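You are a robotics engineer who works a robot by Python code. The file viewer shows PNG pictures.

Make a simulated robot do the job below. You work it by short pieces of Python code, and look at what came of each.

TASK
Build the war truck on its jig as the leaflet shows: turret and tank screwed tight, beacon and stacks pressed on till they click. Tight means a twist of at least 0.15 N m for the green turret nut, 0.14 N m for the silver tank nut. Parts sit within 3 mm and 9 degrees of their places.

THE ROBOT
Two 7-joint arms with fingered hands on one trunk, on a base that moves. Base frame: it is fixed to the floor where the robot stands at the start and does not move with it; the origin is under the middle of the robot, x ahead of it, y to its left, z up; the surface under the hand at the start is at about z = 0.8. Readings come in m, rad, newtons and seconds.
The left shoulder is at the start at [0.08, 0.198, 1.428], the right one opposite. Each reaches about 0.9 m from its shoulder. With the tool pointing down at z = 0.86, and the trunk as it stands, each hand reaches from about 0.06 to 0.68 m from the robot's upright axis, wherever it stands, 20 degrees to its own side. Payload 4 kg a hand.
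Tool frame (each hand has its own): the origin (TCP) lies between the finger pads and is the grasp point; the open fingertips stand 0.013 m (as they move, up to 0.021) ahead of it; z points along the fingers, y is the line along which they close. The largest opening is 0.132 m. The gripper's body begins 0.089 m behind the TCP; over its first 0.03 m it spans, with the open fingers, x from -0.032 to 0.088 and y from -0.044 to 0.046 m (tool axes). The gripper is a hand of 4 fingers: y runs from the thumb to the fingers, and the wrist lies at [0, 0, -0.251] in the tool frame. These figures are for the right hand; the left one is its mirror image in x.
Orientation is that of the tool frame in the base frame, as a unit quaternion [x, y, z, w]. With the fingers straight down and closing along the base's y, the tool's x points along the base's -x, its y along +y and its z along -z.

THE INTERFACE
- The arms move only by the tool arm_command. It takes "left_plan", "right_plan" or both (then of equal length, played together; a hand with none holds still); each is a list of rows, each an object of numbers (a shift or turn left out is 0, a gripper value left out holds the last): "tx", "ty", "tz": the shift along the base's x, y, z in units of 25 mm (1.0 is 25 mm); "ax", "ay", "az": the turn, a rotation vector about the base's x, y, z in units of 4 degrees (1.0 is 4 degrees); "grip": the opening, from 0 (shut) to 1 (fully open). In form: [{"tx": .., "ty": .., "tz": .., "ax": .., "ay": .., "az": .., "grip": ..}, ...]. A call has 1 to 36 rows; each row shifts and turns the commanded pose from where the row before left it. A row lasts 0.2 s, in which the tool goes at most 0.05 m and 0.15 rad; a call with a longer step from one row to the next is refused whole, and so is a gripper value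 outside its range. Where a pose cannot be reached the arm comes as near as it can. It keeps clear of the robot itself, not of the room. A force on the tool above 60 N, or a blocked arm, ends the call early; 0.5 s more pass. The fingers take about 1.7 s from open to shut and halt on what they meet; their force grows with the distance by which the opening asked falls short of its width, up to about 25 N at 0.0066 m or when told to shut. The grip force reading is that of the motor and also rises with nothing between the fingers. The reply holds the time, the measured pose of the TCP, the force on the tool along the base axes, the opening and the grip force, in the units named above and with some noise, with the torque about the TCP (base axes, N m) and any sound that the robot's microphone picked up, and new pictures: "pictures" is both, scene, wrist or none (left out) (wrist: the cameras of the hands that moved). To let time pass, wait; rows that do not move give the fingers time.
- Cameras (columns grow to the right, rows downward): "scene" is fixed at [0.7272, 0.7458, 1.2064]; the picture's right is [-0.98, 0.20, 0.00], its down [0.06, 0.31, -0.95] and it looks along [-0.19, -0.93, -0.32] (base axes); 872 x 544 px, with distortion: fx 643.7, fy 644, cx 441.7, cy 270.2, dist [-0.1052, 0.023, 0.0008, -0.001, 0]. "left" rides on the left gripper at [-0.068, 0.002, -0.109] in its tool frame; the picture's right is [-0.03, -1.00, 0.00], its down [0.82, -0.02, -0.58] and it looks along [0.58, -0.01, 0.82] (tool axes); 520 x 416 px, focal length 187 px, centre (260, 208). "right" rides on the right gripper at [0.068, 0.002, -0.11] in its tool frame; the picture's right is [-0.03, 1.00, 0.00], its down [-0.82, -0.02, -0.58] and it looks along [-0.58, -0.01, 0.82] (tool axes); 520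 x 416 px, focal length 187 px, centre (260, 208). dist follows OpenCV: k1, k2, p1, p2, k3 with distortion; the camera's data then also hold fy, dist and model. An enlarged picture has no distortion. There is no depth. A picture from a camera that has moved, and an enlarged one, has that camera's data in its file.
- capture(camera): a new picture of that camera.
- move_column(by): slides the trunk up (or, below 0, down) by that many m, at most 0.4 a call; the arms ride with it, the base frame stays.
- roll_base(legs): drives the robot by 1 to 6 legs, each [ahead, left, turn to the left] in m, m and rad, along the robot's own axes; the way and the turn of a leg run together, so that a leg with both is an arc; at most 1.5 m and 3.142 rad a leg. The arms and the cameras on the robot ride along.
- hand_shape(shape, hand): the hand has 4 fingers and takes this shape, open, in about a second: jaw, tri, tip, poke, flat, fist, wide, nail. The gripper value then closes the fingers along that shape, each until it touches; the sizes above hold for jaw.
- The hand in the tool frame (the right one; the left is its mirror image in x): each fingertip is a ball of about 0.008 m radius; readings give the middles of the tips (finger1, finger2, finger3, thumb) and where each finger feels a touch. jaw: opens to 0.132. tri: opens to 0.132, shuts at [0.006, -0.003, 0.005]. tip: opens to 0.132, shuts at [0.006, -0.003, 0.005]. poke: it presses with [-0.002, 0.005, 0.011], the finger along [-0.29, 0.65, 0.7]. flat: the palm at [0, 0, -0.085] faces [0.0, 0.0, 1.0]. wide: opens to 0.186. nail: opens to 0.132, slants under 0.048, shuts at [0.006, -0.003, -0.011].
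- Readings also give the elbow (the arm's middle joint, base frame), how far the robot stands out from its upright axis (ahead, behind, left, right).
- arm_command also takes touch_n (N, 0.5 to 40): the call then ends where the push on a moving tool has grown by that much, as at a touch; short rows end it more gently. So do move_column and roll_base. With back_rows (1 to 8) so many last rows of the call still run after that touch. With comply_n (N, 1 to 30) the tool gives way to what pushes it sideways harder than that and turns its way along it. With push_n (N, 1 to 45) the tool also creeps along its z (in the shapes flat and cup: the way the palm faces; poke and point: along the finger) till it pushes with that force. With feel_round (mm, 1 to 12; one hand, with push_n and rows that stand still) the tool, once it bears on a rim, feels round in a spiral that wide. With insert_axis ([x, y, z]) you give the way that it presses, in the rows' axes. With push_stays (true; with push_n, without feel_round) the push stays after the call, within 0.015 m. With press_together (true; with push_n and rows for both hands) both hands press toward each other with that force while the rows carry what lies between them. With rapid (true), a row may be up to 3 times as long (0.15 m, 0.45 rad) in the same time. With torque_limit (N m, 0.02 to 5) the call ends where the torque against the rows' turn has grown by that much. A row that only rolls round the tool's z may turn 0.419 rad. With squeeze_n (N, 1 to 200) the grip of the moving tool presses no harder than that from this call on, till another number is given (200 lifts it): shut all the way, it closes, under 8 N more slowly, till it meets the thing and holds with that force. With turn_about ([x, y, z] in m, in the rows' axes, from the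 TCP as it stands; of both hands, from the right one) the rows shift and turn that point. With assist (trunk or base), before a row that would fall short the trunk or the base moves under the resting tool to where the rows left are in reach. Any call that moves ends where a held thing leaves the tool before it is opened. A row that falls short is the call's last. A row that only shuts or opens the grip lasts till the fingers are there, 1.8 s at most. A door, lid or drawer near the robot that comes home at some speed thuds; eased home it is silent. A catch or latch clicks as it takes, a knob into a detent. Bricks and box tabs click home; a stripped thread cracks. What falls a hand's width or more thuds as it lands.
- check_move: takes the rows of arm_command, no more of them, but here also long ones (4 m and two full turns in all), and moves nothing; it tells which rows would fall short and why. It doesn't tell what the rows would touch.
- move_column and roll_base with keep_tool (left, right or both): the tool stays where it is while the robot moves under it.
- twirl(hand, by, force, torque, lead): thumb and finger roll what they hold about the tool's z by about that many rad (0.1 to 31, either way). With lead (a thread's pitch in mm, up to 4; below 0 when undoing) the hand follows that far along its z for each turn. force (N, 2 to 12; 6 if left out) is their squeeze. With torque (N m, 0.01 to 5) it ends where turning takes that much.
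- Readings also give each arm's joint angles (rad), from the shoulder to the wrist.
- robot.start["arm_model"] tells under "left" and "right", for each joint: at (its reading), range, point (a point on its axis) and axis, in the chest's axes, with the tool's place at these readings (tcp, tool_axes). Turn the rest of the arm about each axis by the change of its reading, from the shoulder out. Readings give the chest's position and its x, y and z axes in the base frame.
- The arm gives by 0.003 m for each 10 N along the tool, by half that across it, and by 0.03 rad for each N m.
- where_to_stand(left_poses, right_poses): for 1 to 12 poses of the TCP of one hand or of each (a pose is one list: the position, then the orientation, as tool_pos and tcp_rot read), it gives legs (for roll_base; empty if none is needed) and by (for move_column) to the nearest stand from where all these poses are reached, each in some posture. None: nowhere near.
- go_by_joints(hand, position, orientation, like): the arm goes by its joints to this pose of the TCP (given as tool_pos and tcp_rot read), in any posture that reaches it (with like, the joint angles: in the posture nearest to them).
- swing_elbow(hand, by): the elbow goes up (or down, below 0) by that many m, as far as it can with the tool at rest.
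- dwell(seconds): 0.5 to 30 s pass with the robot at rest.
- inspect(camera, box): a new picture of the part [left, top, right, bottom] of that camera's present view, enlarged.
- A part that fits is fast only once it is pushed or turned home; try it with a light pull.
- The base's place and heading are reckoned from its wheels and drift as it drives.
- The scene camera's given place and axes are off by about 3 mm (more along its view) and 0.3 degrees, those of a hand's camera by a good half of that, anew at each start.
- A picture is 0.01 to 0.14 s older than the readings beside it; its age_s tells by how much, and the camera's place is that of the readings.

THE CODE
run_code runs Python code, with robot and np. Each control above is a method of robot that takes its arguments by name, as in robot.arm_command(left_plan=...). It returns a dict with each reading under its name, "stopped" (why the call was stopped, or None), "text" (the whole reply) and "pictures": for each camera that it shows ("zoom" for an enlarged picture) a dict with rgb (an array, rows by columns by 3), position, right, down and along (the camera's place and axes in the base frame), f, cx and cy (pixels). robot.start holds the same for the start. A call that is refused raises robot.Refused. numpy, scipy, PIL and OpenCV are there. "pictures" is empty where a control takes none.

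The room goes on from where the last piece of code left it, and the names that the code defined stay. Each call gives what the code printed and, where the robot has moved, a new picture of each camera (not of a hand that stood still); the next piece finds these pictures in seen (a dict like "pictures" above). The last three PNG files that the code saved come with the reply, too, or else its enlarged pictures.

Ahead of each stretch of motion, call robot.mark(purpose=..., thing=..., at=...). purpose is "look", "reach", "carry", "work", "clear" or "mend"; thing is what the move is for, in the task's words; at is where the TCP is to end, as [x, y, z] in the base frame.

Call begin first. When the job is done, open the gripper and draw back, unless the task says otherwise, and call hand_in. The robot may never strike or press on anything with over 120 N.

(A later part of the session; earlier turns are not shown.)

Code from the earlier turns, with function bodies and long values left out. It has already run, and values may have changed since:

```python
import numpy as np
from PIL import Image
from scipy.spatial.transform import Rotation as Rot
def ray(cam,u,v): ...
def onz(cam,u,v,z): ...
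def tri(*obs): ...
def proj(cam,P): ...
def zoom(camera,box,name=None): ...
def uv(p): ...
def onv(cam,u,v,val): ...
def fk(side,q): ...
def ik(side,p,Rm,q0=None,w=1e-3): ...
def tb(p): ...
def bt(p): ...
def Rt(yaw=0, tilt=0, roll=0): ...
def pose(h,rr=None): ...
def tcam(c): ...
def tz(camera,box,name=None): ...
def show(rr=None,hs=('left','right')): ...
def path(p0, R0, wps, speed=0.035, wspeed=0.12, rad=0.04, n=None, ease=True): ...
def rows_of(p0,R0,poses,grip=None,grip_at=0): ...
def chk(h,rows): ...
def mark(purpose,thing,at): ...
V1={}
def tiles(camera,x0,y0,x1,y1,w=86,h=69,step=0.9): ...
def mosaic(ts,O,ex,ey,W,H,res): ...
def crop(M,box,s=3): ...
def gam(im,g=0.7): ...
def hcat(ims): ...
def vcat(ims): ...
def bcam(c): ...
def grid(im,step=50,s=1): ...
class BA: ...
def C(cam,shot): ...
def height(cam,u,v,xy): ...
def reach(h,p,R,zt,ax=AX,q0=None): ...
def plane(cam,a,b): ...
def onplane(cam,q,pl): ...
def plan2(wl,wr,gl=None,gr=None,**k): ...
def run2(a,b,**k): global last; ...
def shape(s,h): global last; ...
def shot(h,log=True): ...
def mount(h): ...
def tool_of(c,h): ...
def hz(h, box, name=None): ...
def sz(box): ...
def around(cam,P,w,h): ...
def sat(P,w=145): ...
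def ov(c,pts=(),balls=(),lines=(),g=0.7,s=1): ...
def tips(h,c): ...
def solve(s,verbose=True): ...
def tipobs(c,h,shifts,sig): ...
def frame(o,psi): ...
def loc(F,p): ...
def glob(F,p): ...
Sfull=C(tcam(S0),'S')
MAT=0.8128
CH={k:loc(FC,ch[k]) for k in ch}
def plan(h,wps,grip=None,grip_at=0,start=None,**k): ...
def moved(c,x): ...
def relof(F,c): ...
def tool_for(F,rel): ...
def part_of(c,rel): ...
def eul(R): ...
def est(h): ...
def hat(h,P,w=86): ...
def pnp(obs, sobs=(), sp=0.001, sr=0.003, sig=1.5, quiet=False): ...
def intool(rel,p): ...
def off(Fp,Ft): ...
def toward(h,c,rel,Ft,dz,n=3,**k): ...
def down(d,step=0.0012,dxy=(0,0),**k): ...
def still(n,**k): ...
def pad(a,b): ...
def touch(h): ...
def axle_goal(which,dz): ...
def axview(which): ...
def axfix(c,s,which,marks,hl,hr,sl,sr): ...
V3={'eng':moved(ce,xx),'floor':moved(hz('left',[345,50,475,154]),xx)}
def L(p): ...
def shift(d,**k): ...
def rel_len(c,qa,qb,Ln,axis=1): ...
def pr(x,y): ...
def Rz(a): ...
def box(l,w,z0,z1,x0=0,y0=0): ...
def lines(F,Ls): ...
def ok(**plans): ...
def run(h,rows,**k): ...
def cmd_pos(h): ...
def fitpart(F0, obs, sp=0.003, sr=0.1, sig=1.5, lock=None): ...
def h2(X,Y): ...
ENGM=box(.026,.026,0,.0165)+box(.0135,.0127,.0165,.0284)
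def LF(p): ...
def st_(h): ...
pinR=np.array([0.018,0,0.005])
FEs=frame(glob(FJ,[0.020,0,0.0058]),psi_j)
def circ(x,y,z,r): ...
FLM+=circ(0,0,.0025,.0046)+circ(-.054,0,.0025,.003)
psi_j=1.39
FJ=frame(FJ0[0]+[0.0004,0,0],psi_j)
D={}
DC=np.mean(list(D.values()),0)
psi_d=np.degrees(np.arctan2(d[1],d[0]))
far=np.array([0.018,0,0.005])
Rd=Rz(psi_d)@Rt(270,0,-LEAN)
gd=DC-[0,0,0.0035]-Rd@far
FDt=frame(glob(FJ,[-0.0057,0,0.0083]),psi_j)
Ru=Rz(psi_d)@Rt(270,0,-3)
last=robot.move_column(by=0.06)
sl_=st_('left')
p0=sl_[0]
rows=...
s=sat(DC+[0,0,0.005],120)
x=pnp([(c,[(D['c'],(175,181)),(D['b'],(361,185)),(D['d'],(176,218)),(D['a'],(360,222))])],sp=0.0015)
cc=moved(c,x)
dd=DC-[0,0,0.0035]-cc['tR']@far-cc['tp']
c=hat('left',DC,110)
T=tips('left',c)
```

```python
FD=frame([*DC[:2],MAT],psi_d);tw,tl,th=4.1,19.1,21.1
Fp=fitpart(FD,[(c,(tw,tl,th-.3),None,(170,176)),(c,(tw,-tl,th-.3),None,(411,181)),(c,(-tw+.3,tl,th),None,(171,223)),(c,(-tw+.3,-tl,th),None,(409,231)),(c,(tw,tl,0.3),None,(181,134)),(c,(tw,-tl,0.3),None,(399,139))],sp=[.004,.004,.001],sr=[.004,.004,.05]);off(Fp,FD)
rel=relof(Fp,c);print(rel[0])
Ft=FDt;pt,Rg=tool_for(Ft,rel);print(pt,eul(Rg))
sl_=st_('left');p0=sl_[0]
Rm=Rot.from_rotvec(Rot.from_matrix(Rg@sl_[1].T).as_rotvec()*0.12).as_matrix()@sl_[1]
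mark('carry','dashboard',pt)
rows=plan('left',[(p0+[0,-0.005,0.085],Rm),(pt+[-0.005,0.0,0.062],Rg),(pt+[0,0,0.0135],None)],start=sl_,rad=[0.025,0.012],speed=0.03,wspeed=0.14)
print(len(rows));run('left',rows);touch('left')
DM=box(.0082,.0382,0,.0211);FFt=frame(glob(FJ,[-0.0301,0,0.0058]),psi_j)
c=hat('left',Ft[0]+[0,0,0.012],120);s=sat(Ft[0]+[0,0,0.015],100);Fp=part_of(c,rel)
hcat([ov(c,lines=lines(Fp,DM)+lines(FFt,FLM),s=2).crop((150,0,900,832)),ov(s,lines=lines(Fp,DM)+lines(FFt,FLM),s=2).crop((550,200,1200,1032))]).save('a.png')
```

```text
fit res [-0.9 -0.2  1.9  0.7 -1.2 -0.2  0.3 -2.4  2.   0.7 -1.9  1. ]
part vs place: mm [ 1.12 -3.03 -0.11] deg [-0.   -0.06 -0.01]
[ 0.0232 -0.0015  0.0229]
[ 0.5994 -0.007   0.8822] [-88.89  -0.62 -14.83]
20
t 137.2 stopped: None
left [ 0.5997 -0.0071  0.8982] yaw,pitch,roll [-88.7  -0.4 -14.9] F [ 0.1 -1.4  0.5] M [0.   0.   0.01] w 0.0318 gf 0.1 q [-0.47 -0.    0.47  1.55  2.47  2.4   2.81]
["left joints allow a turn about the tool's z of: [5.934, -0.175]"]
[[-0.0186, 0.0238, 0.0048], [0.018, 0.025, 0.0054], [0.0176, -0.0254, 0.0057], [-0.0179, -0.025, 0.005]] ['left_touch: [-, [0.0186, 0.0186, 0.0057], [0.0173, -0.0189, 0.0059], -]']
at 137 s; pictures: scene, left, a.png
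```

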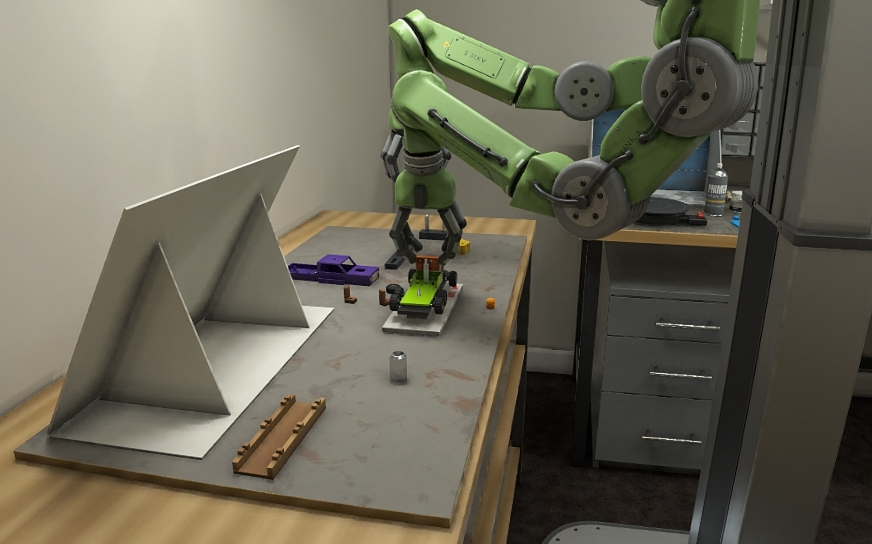

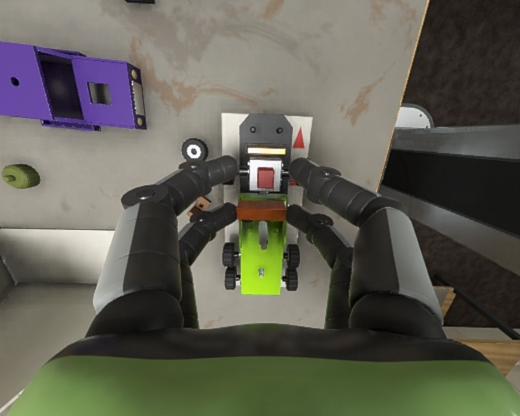

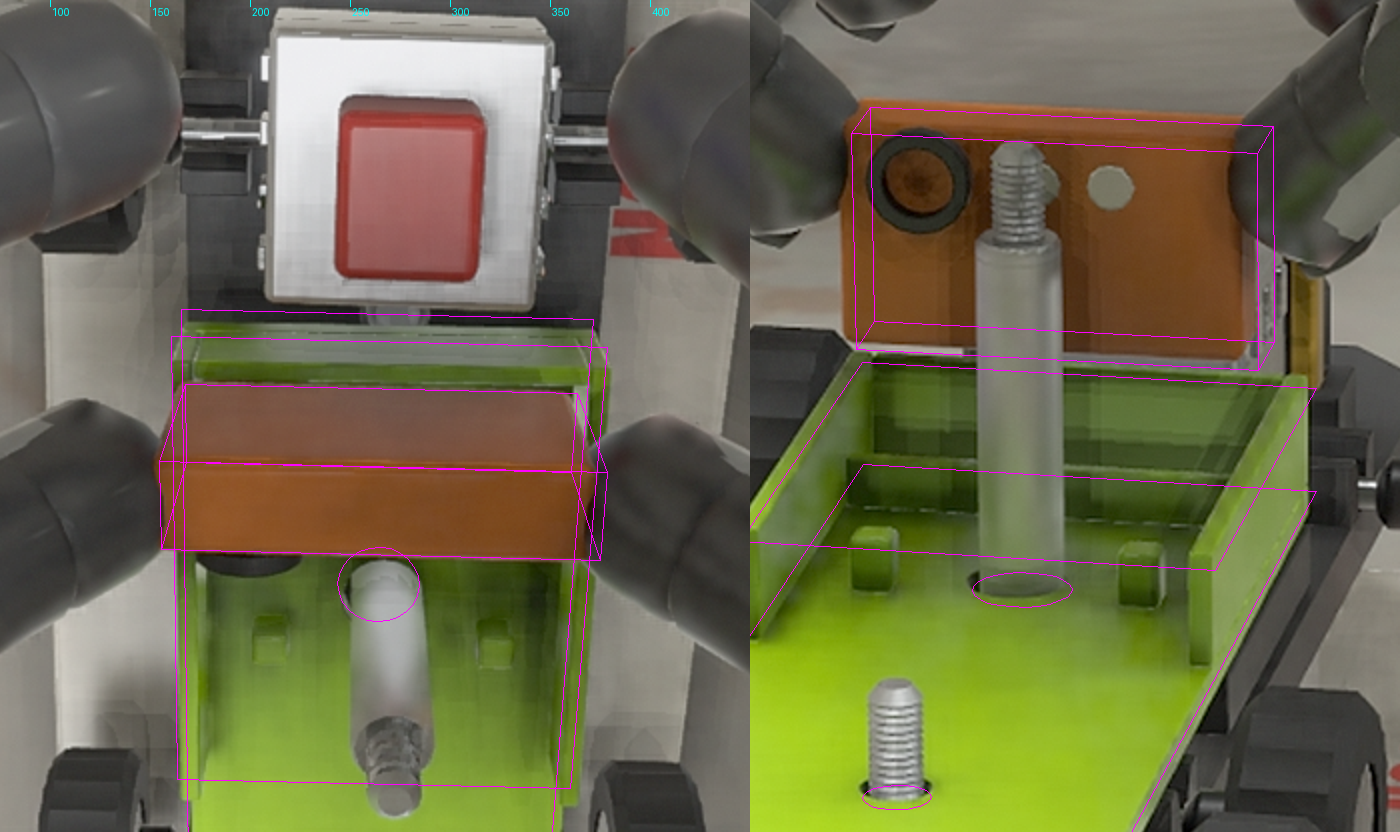

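```python
def hp(X,Y,ox=150): return ((X+ox)/2,Y/2)
def sp_(X,Y): return ((X-200)/2,(Y+200)/2)
FFs=fitpart(FFt,[(s,(0,0,2.5),None,sp_(1018,583)),(s,(-54,0,2.5),None,sp_(896,789)),(s,(31.5,21.8,12.7),None,sp_(862,352)),(s,(31.5,-21.8,12.7),None,sp_(1306,376)),(s,(-19.5,-20.7,12.7),None,sp_(1200,552)),(s,(-3.8,12.3,7),None,sp_(875,533)),(s,(-3.8,-12.3,7),None,sp_(1143,548))],sp=[.001,.0005,.001],sr=[.002,.002,.02],sig=1);off(FFs,FFt)
x=pnp([(c,[(glob(FFs,np.array(p)/1000),q) for p,q in [((31.5,21.8,12.7),hp(175,358)),((31.5,-21.8,12.7),hp(609,368)),((-3.8,12.3,7),hp(269,653)),((-3.8,-12.3,7),hp(496,657)),((-19.5,20.7,12.7),hp(190,798)),((-19.5,-20.7,12.7),hp(570,805))]]+[(glob(FJ,CH['post']),hp(394,800))])],sp=0.0015,sig=1)
cc=moved(c,x)
Fp=fitpart(part_of(cc,rel),[(cc,(tw,tl,th-.3),None,hp(155,462)),(cc,(tw,-tl,th-.3),None,hp(602,472)),(cc,(-tw+.3,tl,th),None,hp(159,548)),(cc,(-tw+.3,-tl,th),None,hp(595,561)),(cc,(tw,tl,0.3),None,hp(178,383)),(cc,(tw,-tl,0.3),None,hp(572,394)),
 (s,(-tw,tl,0.3),None,sp_(843,340)),(s,(-tw,-tl,0.3),None,sp_(1243,361)),(s,(tw-.3,-tl,th),(tw-.3,tl,th),sp_(870,99)),(s,(tw-.3,-tl,th),(tw-.3,tl,th),sp_(1230,117))],sp=0.001,sr=[0.1,0.03,0.03],sig=1)
Ft=frame(glob(FFs,[0.0243,0,0.0025]),np.degrees(np.arctan2(FFs[1][0,0],-FFs[1][1,0])));off(Fp,Ft)
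print('inner wall',loc(FFs,onz(cc,*hp(400,383),FFs[0][2]+.0127))*1000,'rib',loc(FFs,onz(s,*sp_(920,456),FFs[0][2]+.0070))*1000,loc(FFs,onz(s,*sp_(920,465),FFs[0][2]+.0070))*1000,loc(FFs,onz(s,*sp_(920,510),FFs[0][2]+.0025))*1000)
Image.new('RGB',(8,8)).save('a.png')
```

```text
fit res [-0.2 -2.9 -0.1 -2.3 -3.1 -0.7  2.4 -0.2  0.2  2.1  1.1  2.1 -0.8  2.2]
part vs place: mm [0.1  0.43 1.18] deg [-0.05 -0.    0.33]
pnp [ 1.  -1.9  0.6 -2.4 -0.6 -0.1] res [-0.6 -0.   0.6 -0.5  1.2 -1.6 -1.3 -1.4  1.3  0.5 -2.   0.5  0.2  2.5]
fit res [ 0.1  0.2 -0.6  0.8 -1.3 -0.1 -0.5 -1.2  0.8  0.5 -0.3  0.1  0.8 -1.9  1.6 -0.2  0.1  1.4]
part vs place: mm [ 1.81  1.68 14.5 ] deg [ 0.18 -1.08 -0.39]
inner wall [29.3642 -0.8411 12.6973] rib [18.8893 13.0495  7.0093] [16.3978 12.5279  7.0091] [16.5316 12.6155  2.5091]
at 137 s; pictures: a.png
```

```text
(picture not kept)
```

```python
rel=relof(Fp,cc)
run('left',toward('left',cc,rel,Ft,0.0115,n=3))
z1=hat('left',Ft[0]+[0,0,0.012],70);s=sat(Ft[0]+[0,0,0.012],50)
hcat([ov(z1,g=0.6),ov(s,g=0.6).crop((150,60,750,476))]).save('a.png')
```

```text
t 138.3 stopped: None
left [ 0.5987 -0.0051  0.8943] yaw,pitch,roll [-88.2  -0.3 -14. ] F [0.1 0.5 0.3] M [-0.01 -0.    0.03] w 0.0317 gf 0.1 q [-0.48 -0.01  0.47  1.55  2.46  2.4   2.82]
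["left joints allow a turn about the tool's z of: [5.934, -0.175]"]
at 138 s; pictures: scene, left, a.png
```

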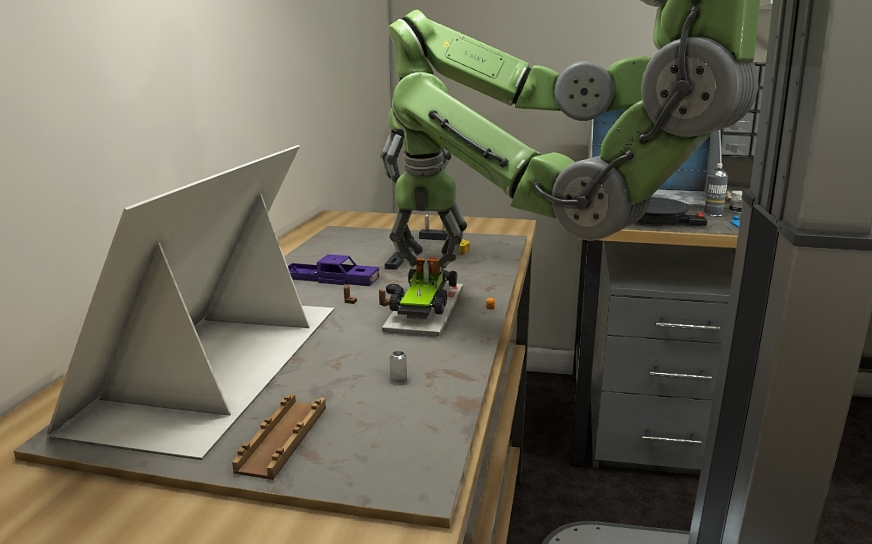

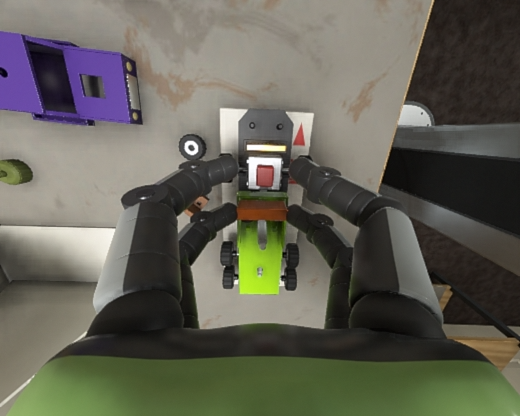

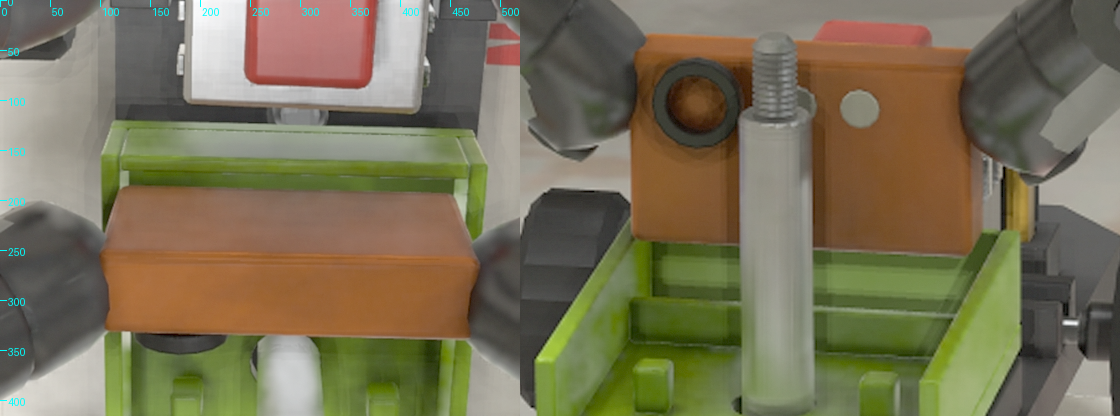

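```python
run('left',[shift([-0.0007,0,0])]+down(0.0125,step=0.0014),touch_n=2.5);touch('left')
z1=hat('left',Ft[0]+[0,0,0.012],70);s=sat(Ft[0]+[0,0,0.012],50)
hcat([ov(z1,g=0.6),ov(s,g=0.6,lines=lines(Ft,DM)).crop((150,60,750,476))]).save('a.png')
```

```text
t 140.4 stopped: stopped in row 8 (left hand): the force on the tool changed by as much as was asked; the commanded pose now lies on the row's line, as far along as the tool got
left [ 0.5965 -0.0058  0.887 ] yaw,pitch,roll [-88.2  -0.3 -14. ] F [ 0.5 -0.3  0.7] M [ 0.04 -0.01 -0.01] w 0.032 gf 0.0 q [-0.48 -0.01  0.45  1.55  2.48  2.37  2.84]
["left joints allow a turn about the tool's z of: [5.934, -0.175]", "stopped in row 8 (left hand): the force on the tool changed by as much as was asked; the commanded pose now lies on the row's line, as far along as the tool got"]
[[-0.0186, 0.0238, 0.0048], [0.0177, 0.0242, 0.0045], [0.0176, -0.0251, 0.0049], [-0.0179, -0.025, 0.005]] ['left_touch: [-, [0.0179, 0.0183, 0.0055], [0.0176, -0.0192, 0.0052], -]']
at 140 s; pictures: scene, left, a.png
```

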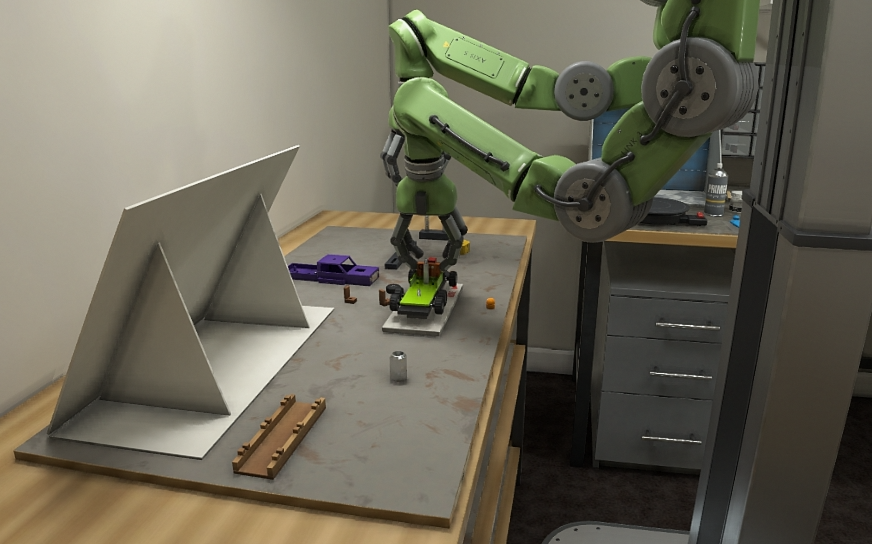

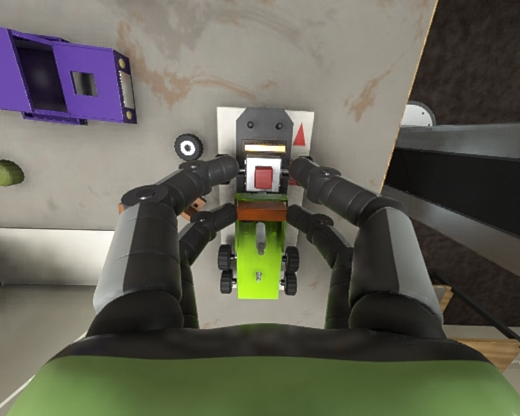

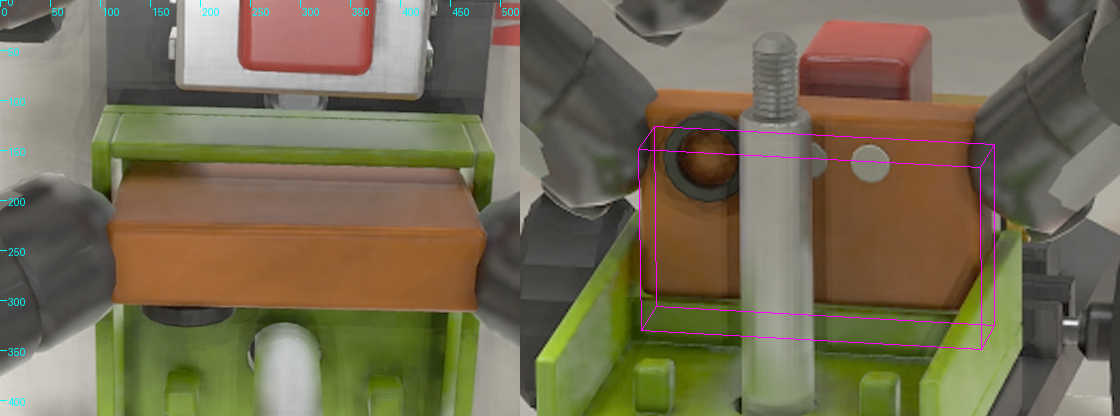

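```python
run('left',[shift([0,-0.0011,0.0006]),shift([0,0,0])]+down(0.0068,step=0.0012),touch_n=2.5);touch('left')
z1=hat('left',Ft[0]+[0,0,0.012],70);s=sat(Ft[0]+[0,0,0.012],50)
hcat([ov(z1,g=0.6),ov(s,g=0.6,lines=lines(Ft,DM)).crop((150,60,750,476))]).save('a.png')
```

```text
t 141.9 stopped: stopped in row 5 (left hand): the force on the tool changed by as much as was asked; the commanded pose now lies on the row's line, as far along as the tool got
left [ 0.5985 -0.006   0.8867] yaw,pitch,roll [-88.2  -0.3 -14. ] F [-0.1 -0.5  1.8] M [ 0.02 -0.05  0.01] w 0.0321 gf 0.2 q [-0.48 -0.    0.45  1.55  2.48  2.37  2.84]
["left joints allow a turn about the tool's z of: [5.934, -0.175]", "stopped in row 5 (left hand): the force on the tool changed by as much as was asked; the commanded pose now lies on the row's line, as far along as the tool got"]
[[-0.0186, 0.0238, 0.0048], [0.0177, 0.0242, 0.0045], [0.0176, -0.0251, 0.0049], [-0.0179, -0.025, 0.005]] ['left_touch: [-, [0.0181, 0.0191, 0.006], [0.0179, -0.0185, 0.0048], -]']
at 142 s; pictures: scene, a.png
```

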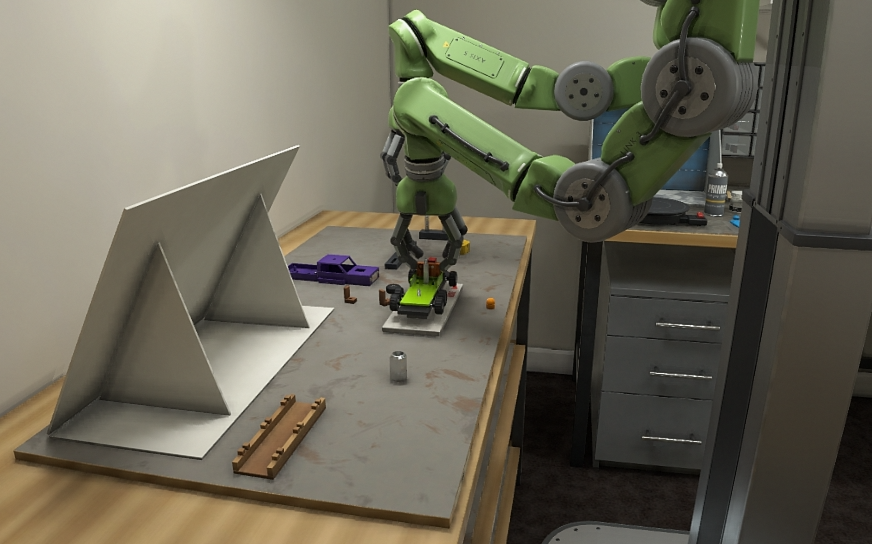

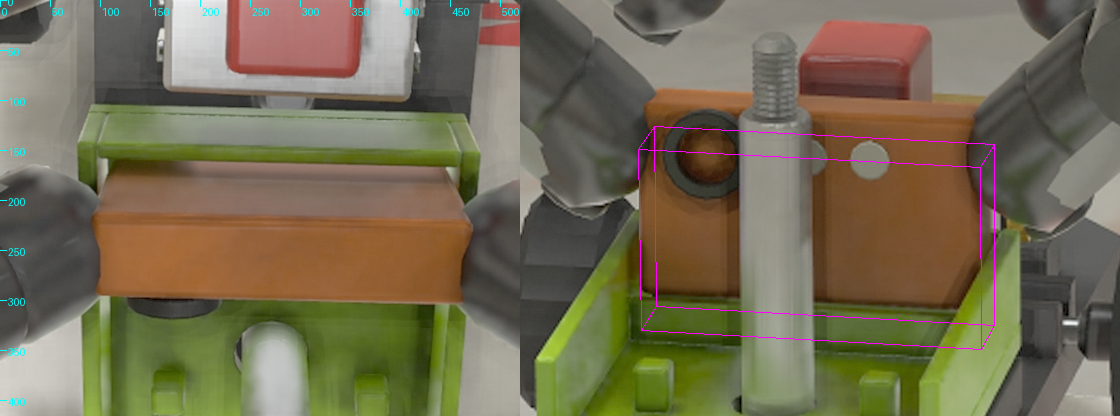

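```python
x=pnp([(z1,[(glob(FFs,np.array(p)/1000),q) for p,q in [((31.5,21.8,12.7),(80,142)),((31.5,-21.8,12.7),(481,152)),((29.4,19.6,12.7),(98,158)),((29.4,-19.6,12.7),(462,167))]])],sp=0.001,sr=0.002,sig=1)
cc=moved(z1,x)
def sq(X,Y): return (X-520+150,Y+60)
Fp=fitpart(part_of(cc,rel),[(cc,(tw-.3,-tl,th-.2),(tw-.3,tl,th-.2),(120,213)),(cc,(tw-.3,-tl,th-.2),(tw-.3,tl,th-.2),(440,221)),(cc,(-tw+.3,-tl,th),(-tw+.3,tl,th),(120,296)),(cc,(-tw+.3,-tl,th),(-tw+.3,tl,th),(440,303)),
 (s,(-tw,-tl,0.3),(-tw,tl,0.3),sq(680,296)),(s,(-tw,-tl,0.3),(-tw,tl,0.3),sq(930,307)),(s,(tw-.3,-tl,th),(tw-.3,tl,th),sq(680,89)),(s,(tw-.3,-tl,th),(tw-.3,tl,th),sq(960,102)),(s,(-tw,tl,1),(-tw,tl,15),sq(640,260))],sp=[0.001,0.002,0.001],sr=[0.1,0.01,0.01],sig=1);off(Fp,Ft)
s2=sat(glob(FFs,[0.02,0.01,0.007]),24);ov(s2,g=0.5).crop((100,100,772,445)).save('a.png')
```

```text
pnp [ 0.9 -0.9 -0.1 -0.   0.  -0.3] res [-1.2 -1.7  1.2 -1.2  1.5  1.2 -1.6  1.5]
fit res [ 4.3  4.3 -5.6 -4.8 -4.4 -2.   2.1  3.1  0. ]
part vs place: mm [-1.05 -0.12  4.59] deg [-0.19  4.51  0.07]
at 142 s; pictures: a.png
```

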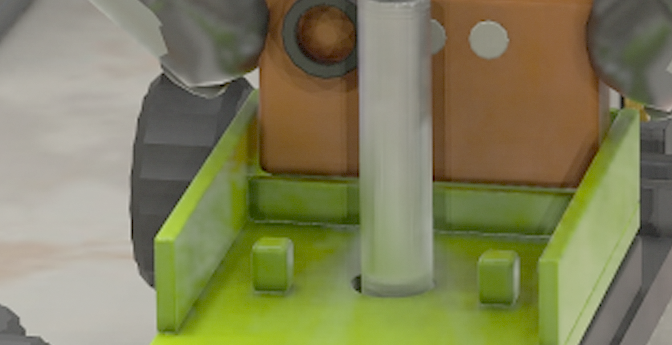

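```python
rel=relof(Fp,cc)
c2=dict(cc);c2['tp']=cc['tp']+[0,0,0.002]
rows=[shift([0,0,0.002])]+toward('left',c2,rel,Ft,0.0064,n=2)+down(0.0076,step=0.0012)
run('left',rows,touch_n=2.5);touch('left')
z1=hat('left',Ft[0]+[0,0,0.012],70);s=sat(Ft[0]+[0,0,0.012],50)
hcat([ov(z1,g=0.6),ov(s,g=0.6,lines=lines(Ft,DM)).crop((150,60,750,476))]).save('a.png')
```

```text
t 144.8 stopped: stopped in row 10 (left hand): the force on the tool changed by as much as was asked; the commanded pose now lies on the row's line, as far along as the tool got
left [ 0.5972 -0.0073  0.8848] yaw,pitch,roll [-88.4  -0.7 -18.2] F [-0.4  0.   0.8] M [ 0.02 -0.02 -0.03] w 0.032 gf 0.0 q [-0.44 -0.02  0.41  1.59  2.6   2.29  2.87]
["left joints allow a turn about the tool's z of: [5.934, -0.175]", "stopped in row 10 (left hand): the force on the tool changed by as much as was asked; the commanded pose now lies on the row's line, as far along as the tool got"]
[[-0.0186, 0.0238, 0.0048], [0.0177, 0.0242, 0.0045], [0.0172, -0.0247, 0.0054], [-0.0179, -0.025, 0.005]] ['left_touch: [-, [0.0186, 0.0187, 0.0049], [0.019, -0.0187, 0.0053], -]']
at 145 s; pictures: scene, left, a.png
```

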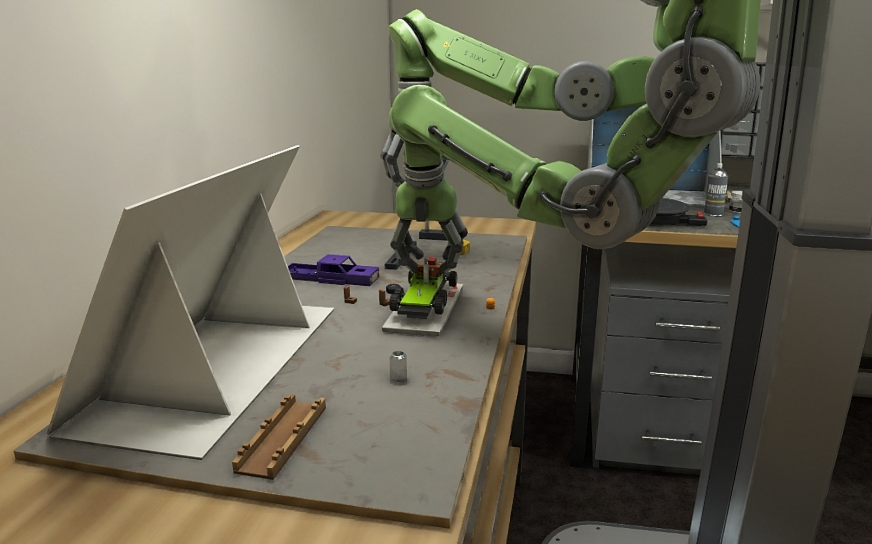

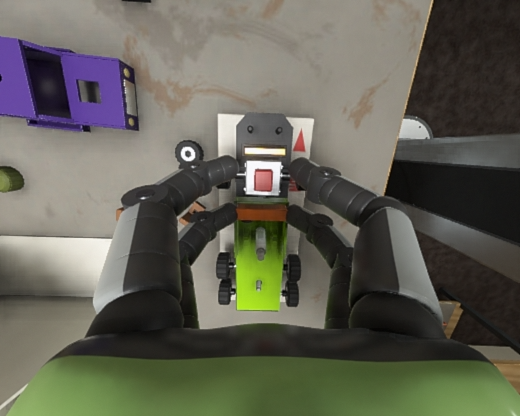

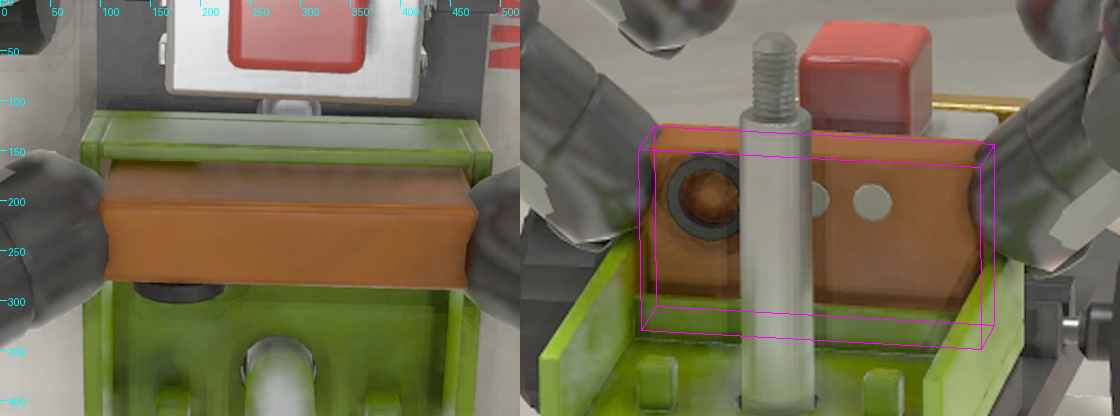

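```python
ss=sz([335,275,400,316])
vcat([ov(ss,g=0.6).crop((0,80,872,480)),hcat([ov(V3['seats'],g=0.6).crop((0,0,520,260)),ov(C(V1['seats'],'L1'),g=0.6).crop((0,0,330,416))])]).save('a.png')
```

```text
at 145 s; pictures: a.png
```

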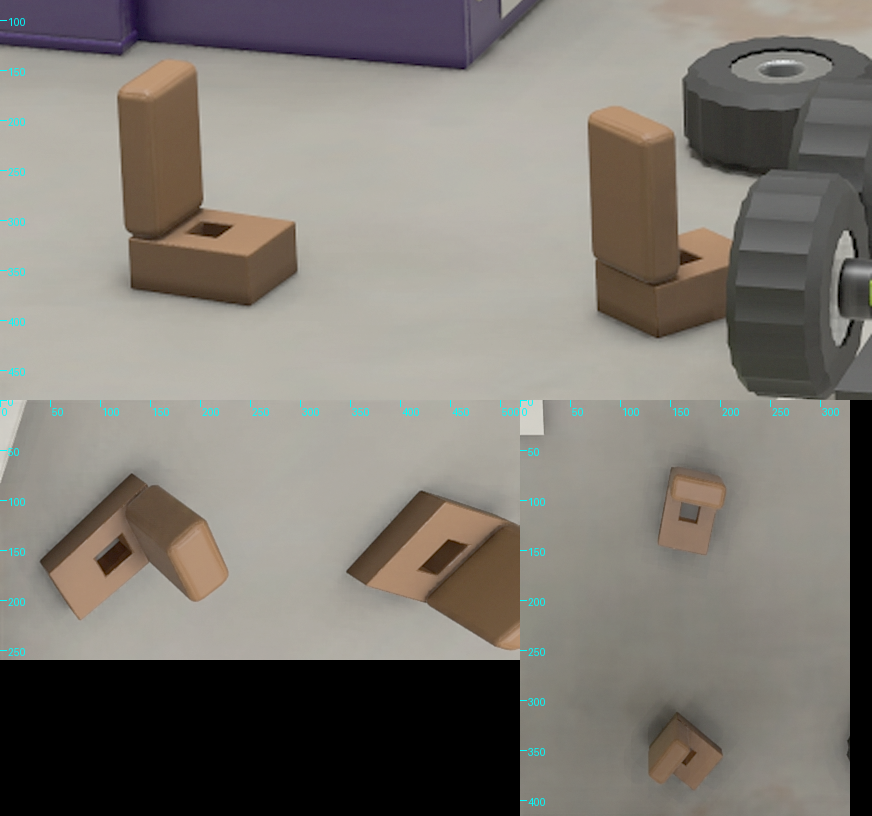

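```python
l1=C(V1['seats'],'L1');v3=V3['seats']
A={}
for k,o in dict(nf=[(ss,248,335),(l1,140,146),(v3,446,103)],ff=[(ss,296,302),(l1,186,154),(v3,367,184)],nr=[(ss,130,317),(l1,152,67)],hole=[(ss,211,310),(l1,170,111),(v3,442,157)],top=[(ss,158,157),(l1,179,91)]).items():
    A[k],e_=tri(*o);print('A',k,A[k],e_)
Bq={}
for k,o in dict(ff=[(ss,704,309),(l1,202,354),(v3,80,219)],top=[(ss,632,202),(l1,148,364),(v3,199,160)],lr=[(ss,597,342),(l1,158,312)],nf=[(l1,176,389),(v3,50,170)]).items():
    Bq[k],e_=tri(*o);print('B',k,Bq[k],e_)
zb=np.mean([A[k][2] for k in('nf','ff','nr','hole')]);print(zb,height(ss,250,385,A['nf']))
d=A['nf']-A['nr'];pa=np.degrees(np.arctan2(d[0],-d[1]));d=A['ff']-A['nf'];print(pa,np.degrees(np.arctan2(d[1],d[0])))
FA=frame([*A['hole'][:2],MAT],pa)
for k in A: print(k,(loc(FA,A[k])*1000).round(1))
hb=onz(v3,113,155,zb);nr=onz(ss,657,365,zb);d=Bq['lr']-nr;print(hb,nr,np.degrees(np.arctan2(d[1],d[0])));d=Bq['ff']-Bq['lr'];print(np.degrees(np.arctan2(d[0],-d[1])))
print('back',[(loc(FA,onz(l1,*q,A['top'][2]-0.0005))*1000).round(1) for q in[(152,88),(205,95),(180,78),(178,104)]])
Image.new('RGB',(8,8)).save('a.png')
```

```text
A nf [0.7188 0.0399 0.819 ] [0.0003, 0.0002, 0.0002]
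A ff [0.717  0.0278 0.8188] [0.0002, 0.0004, 0.0004]
A nr [0.7357 0.0377 0.8193] [0.0003, 0.0003]
A hole [0.7265 0.0325 0.8188] [0.0002, 0.0004, 0.0004]
A top [0.7329 0.0318 0.8386] [0.0001, 0.0001]
B ff [0.6663 0.0197 0.8187] [0.0003, 0.0005, 0.0005]
B top [0.6697 0.0358 0.8386] [0.0005, 0.0001, 0.0005]
B lr [0.677  0.0329 0.8185] [0.0007, 0.0007]
B nf [0.6561 0.0269 0.8178] [0.0002, 0.0002]
0.819005655903484 [0.7192 0.04   0.8125]
-97.35738118103949 -98.66365121761616
nf [ 8.6 -6.3  6.2]
ff [8.9 5.8 6. ]
nr [-8.4 -6.3  6.5]
hole [0. 0. 6.]
top [-6.5 -0.1 25.8]
[0.666  0.0302 0.819 ] [0.6666 0.0393 0.819 ] -31.84633939142907
-39.239048718253024
back [array([-6.1, -6.4, 25.3]), array([-6.7,  6. , 25.3]), array([-9.1, -0.4, 25.3]), array([-3.9,  0.2, 25.3])]
at 145 s; pictures: a.png
```

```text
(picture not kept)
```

```python
FB=frame([0.666,0.0302,MAT],-36.0)
SEATM=box(.0172,.0122,0,.0062)+box(.0046,.0122,.0062,.0258,x0=-.0064)+box(.0045,.0045,.0062,.0062)[:1]
Rb=Rt(-36.0);gb=glob(FB,[-0.0064,0.002,0.0218])-Rb@pinR
sl_,sr_=st_('left'),st_('right')
a=[dict(grip=0.36)]+plan('left',[(sl_[0]+[0,0.003,0.06],None),([0.49,0.33,0.915],Rt(250))],start=sl_,rad=0.03,speed=0.04,grip=0.26,grip_at=5)
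b=plan('right',[(gb+[0,-0.01,0.07],Rb),(gb+[0,0,0.02],None)],start=sr_,rad=0.03,speed=0.03,grip=0.11)
b=still(7)+b;a,b=pad(a,b)
mark('reach','first seat (right hand); left hand clears the dashboard',gb)
assert ok(left_plan=a,right_plan=b)
run2(a,b)
c=hat('right',glob(FB,[0,0,0.02]),110);s=sat(glob(FB,[0,0,0.025]),90);T=tips('right',c)
hcat([ov(c,balls=[(t_,0.008) for t_ in T],lines=lines(FB,SEATM)),ov(s,balls=[(t_,0.008) for t_ in T],lines=lines(FB,SEATM)).crop((150,50,750,466))]).save('a.png')
```

```text
CHECK: left hand would fall short: row 10 (row 10: the arm would meet the robot's body; short by 0.004 m and 0.0 rad; another posture of the arm reaches the last pose; with assist the robot looks for a place from which the rows are in reach)
left fingertips at the last pose, as now bent (base frame): [[0.584, 0.085, 0.91], [0.609, 0.112, 0.91], [0.574, 0.144, 0.91], [0.549, 0.118, 0.91]]
right fingertips at the last pose, as now bent (base frame): [[0.656, -0.214, 0.854], [0.675, -0.244, 0.855], [0.628, -0.273, 0.854], [0.609, -0.243, 0.854]]
Traceback (most recent call last):
  File "code103", line 10, in <module>
    assert ok(left_plan=a,right_plan=b)
           ~~^^^^^^^^^^^^^^^^^^^^^^^^^^
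AssertionError
at 145 s; pictures: scene
```

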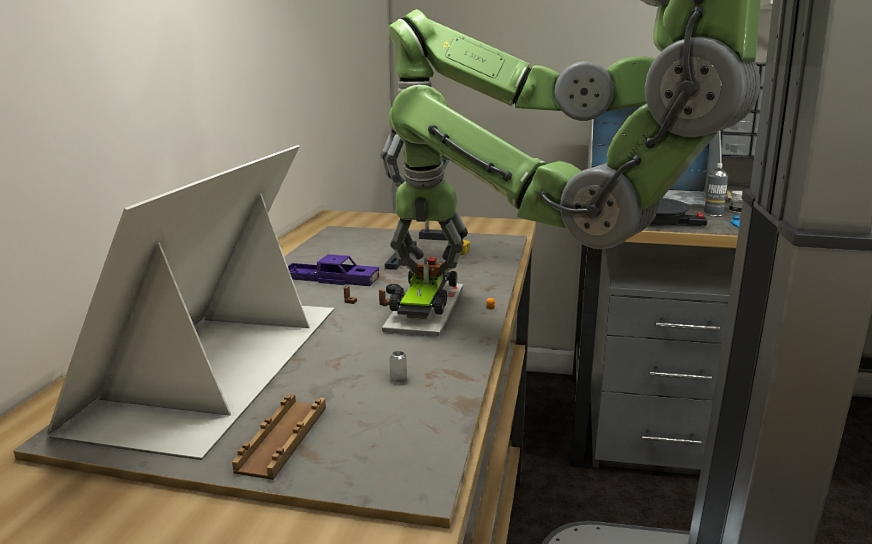

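```python
for w in ([0.51,0.36,0.915],[0.50,0.40,0.915],[0.48,0.42,0.92],[0.52,0.33,0.915]):
    a=[dict(grip=0.36)]+plan('left',[(sl_[0]+[0,0.003,0.06],None),([0.565,0.22,0.935],Rt(262)),(w,Rt(255))],start=sl_,rad=0.03,speed=0.04,grip=0.26,grip_at=5)
    t=robot.check_move(left_plan=a)['text'].split('\n')[0][:90]
    print(w,len(a),t,proj(Sfull,np.array(w)+[0.05,0,0.04]))
```

```text
[0.51, 0.36, 0.915] 14 every row is in reach [390.146 299.606]
[0.5, 0.4, 0.915] 15 left hand would fall short: row 11 (row 11: the arm would meet the robot's body; short by  [388.6934 314.48  ]
[0.48, 0.42, 0.92] 16 every row is in reach [402.6268 319.1034]
[0.52, 0.33, 0.915] 13 left hand would fall short: row 11 (row 11: the arm would meet the robot's body; short by  [388.9742 289.3515]
at 145 s; pictures: scene
```

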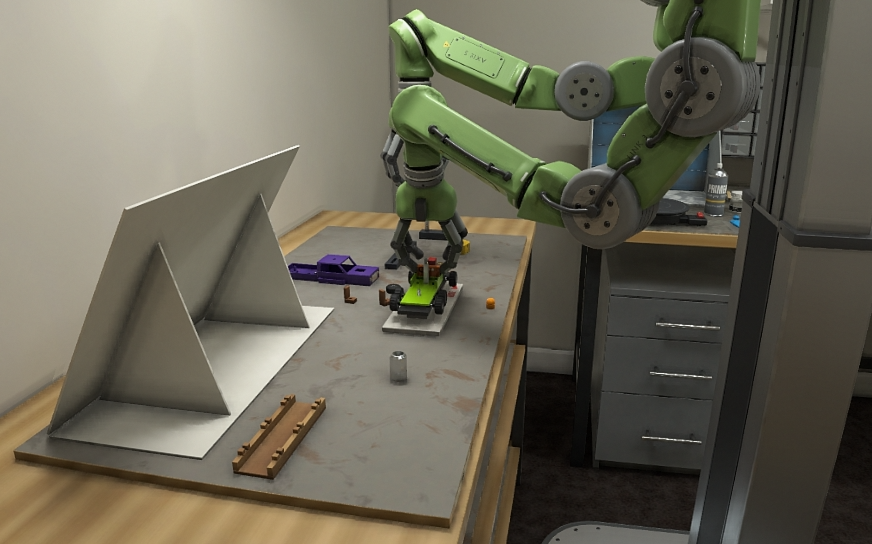

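```python
a=[dict(grip=0.36)]+plan('left',[(sl_[0]+[0,0.003,0.06],None),([0.66,0.29,0.96],Rt(265))],start=sl_,rad=0.03,speed=0.04,grip=0.26,grip_at=5)
a,b=pad(a,b)
assert ok(left_plan=a,right_plan=b)
run2(a,b)
c=hat('right',glob(FB,[0,0,0.02]),110);s=sat(glob(FB,[0,0,0.025]),90);T=tips('right',c)
hcat([ov(c,balls=[(t_,0.008) for t_ in T],lines=lines(FB,SEATM)),ov(s,balls=[(t_,0.008) for t_ in T],lines=lines(FB,SEATM)).crop((150,50,750,466))]).save('a.png')
```

```text
t 150.2 stopped: None
left [0.6612 0.2879 0.96  ] yaw,pitch,roll [-95.1   0.5  -0.1] F [ 0.3 -0.1  1. ] M [ 0.03 -0.02 -0.01] w 0.0347 gf 0.1 q [ 0.12 -0.14  1.08  1.09  1.94  2.76  1.72]
right [0.6875 0.0214 0.8579] yaw,pitch,roll [-35.8  -0.2   0.3] F [-0.1  0.5  0. ] M [-0.05 -0.01 -0.05] w 0.0148 gf 0.0 q [-0.38  0.08  0.85  0.78  2.43  2.1   1.87]
["left joints allow a turn about the tool's z of: [5.061, -1.222]", "right joints allow a turn about the tool's z of: [1.222, -5.061]"]
at 150 s; pictures: scene, right, left, a.png
```

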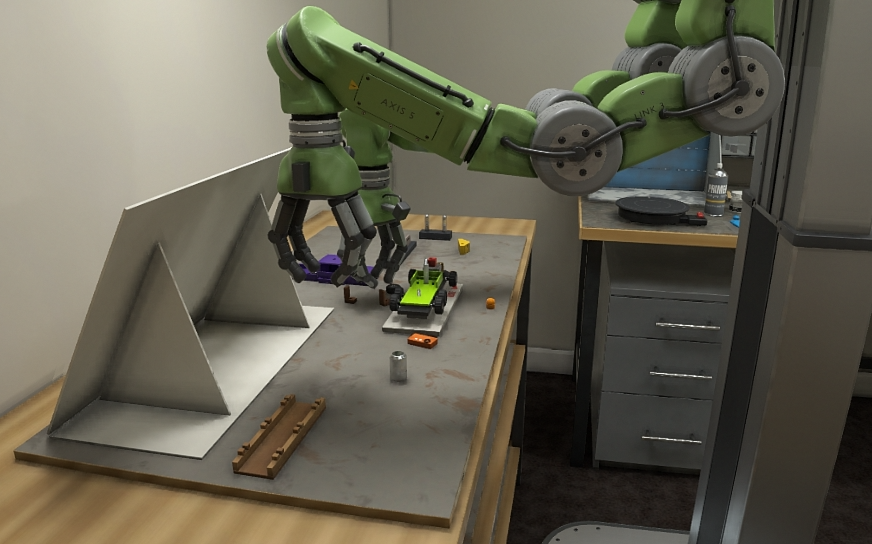

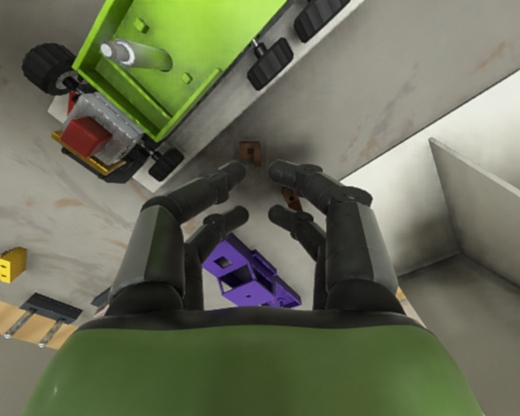

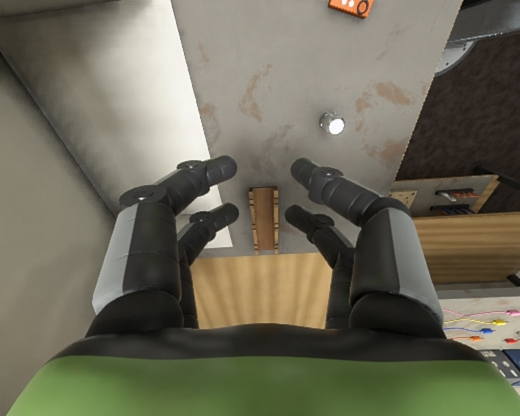

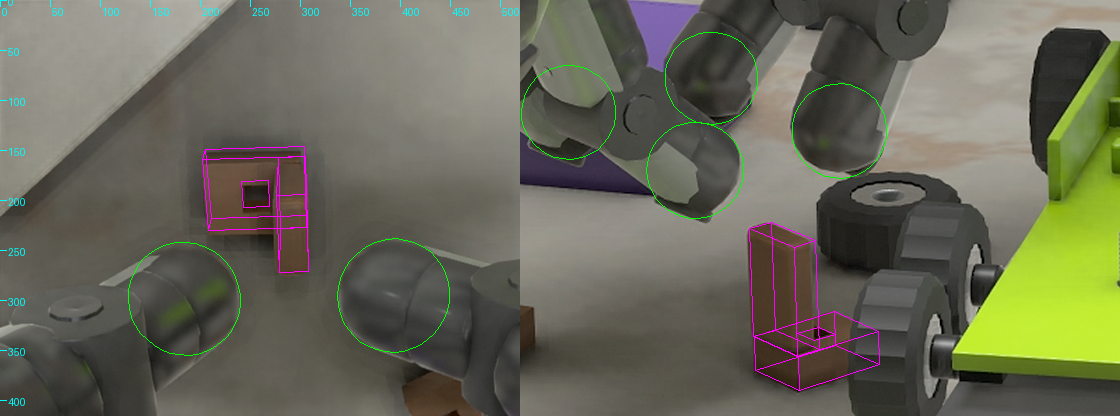

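```python
print(last['text'][-600:])
cB=c
s=sz([365,245,475,355]);cl=hz('left',[310,0,396,60]);cr=hz('right',[0,0,250,200])
vcat([hcat([ov(s,g=0.7,lines=lines(FFs,FLM)+lines(FEs,ENGM)).crop((150,0,720,545)),ov(cl,g=0.9)]),ov(cr,lines=lines(FFs,FLM))]).save('a.png')
```

```text
0.0151, 0.0056], [-0.0183, 0.015, 0.0047], [-0.0177, -0.0148, 0.0052], [0.0182, -0.0149, 0.0056]]
right_joint angles: [-0.38, 0.075, 0.852, 0.777, 2.429, 2.096, 1.868]
right_elbow: [0.3286, -0.2431, 1.1061]
left joints allow a turn about the tool's z of: [5.061, -1.222]
right joints allow a turn about the tool's z of: [1.222, -5.061]
trunk travel left (down, up): [-0.756, 0.084]
robot x, y, heading: [0.1644, -0.024, -0.395]
stands out: [0.581, 0.275, 0.298, 0.285]
chest position: [0.1675, -0.0275, 1.3453]
chest axes: [[0.924, -0.3824, -0.0024], [0.3824, 0.924, -0.0006], [0.0024, -0.0004, 1.0]]
at 150 s; pictures: a.png
```

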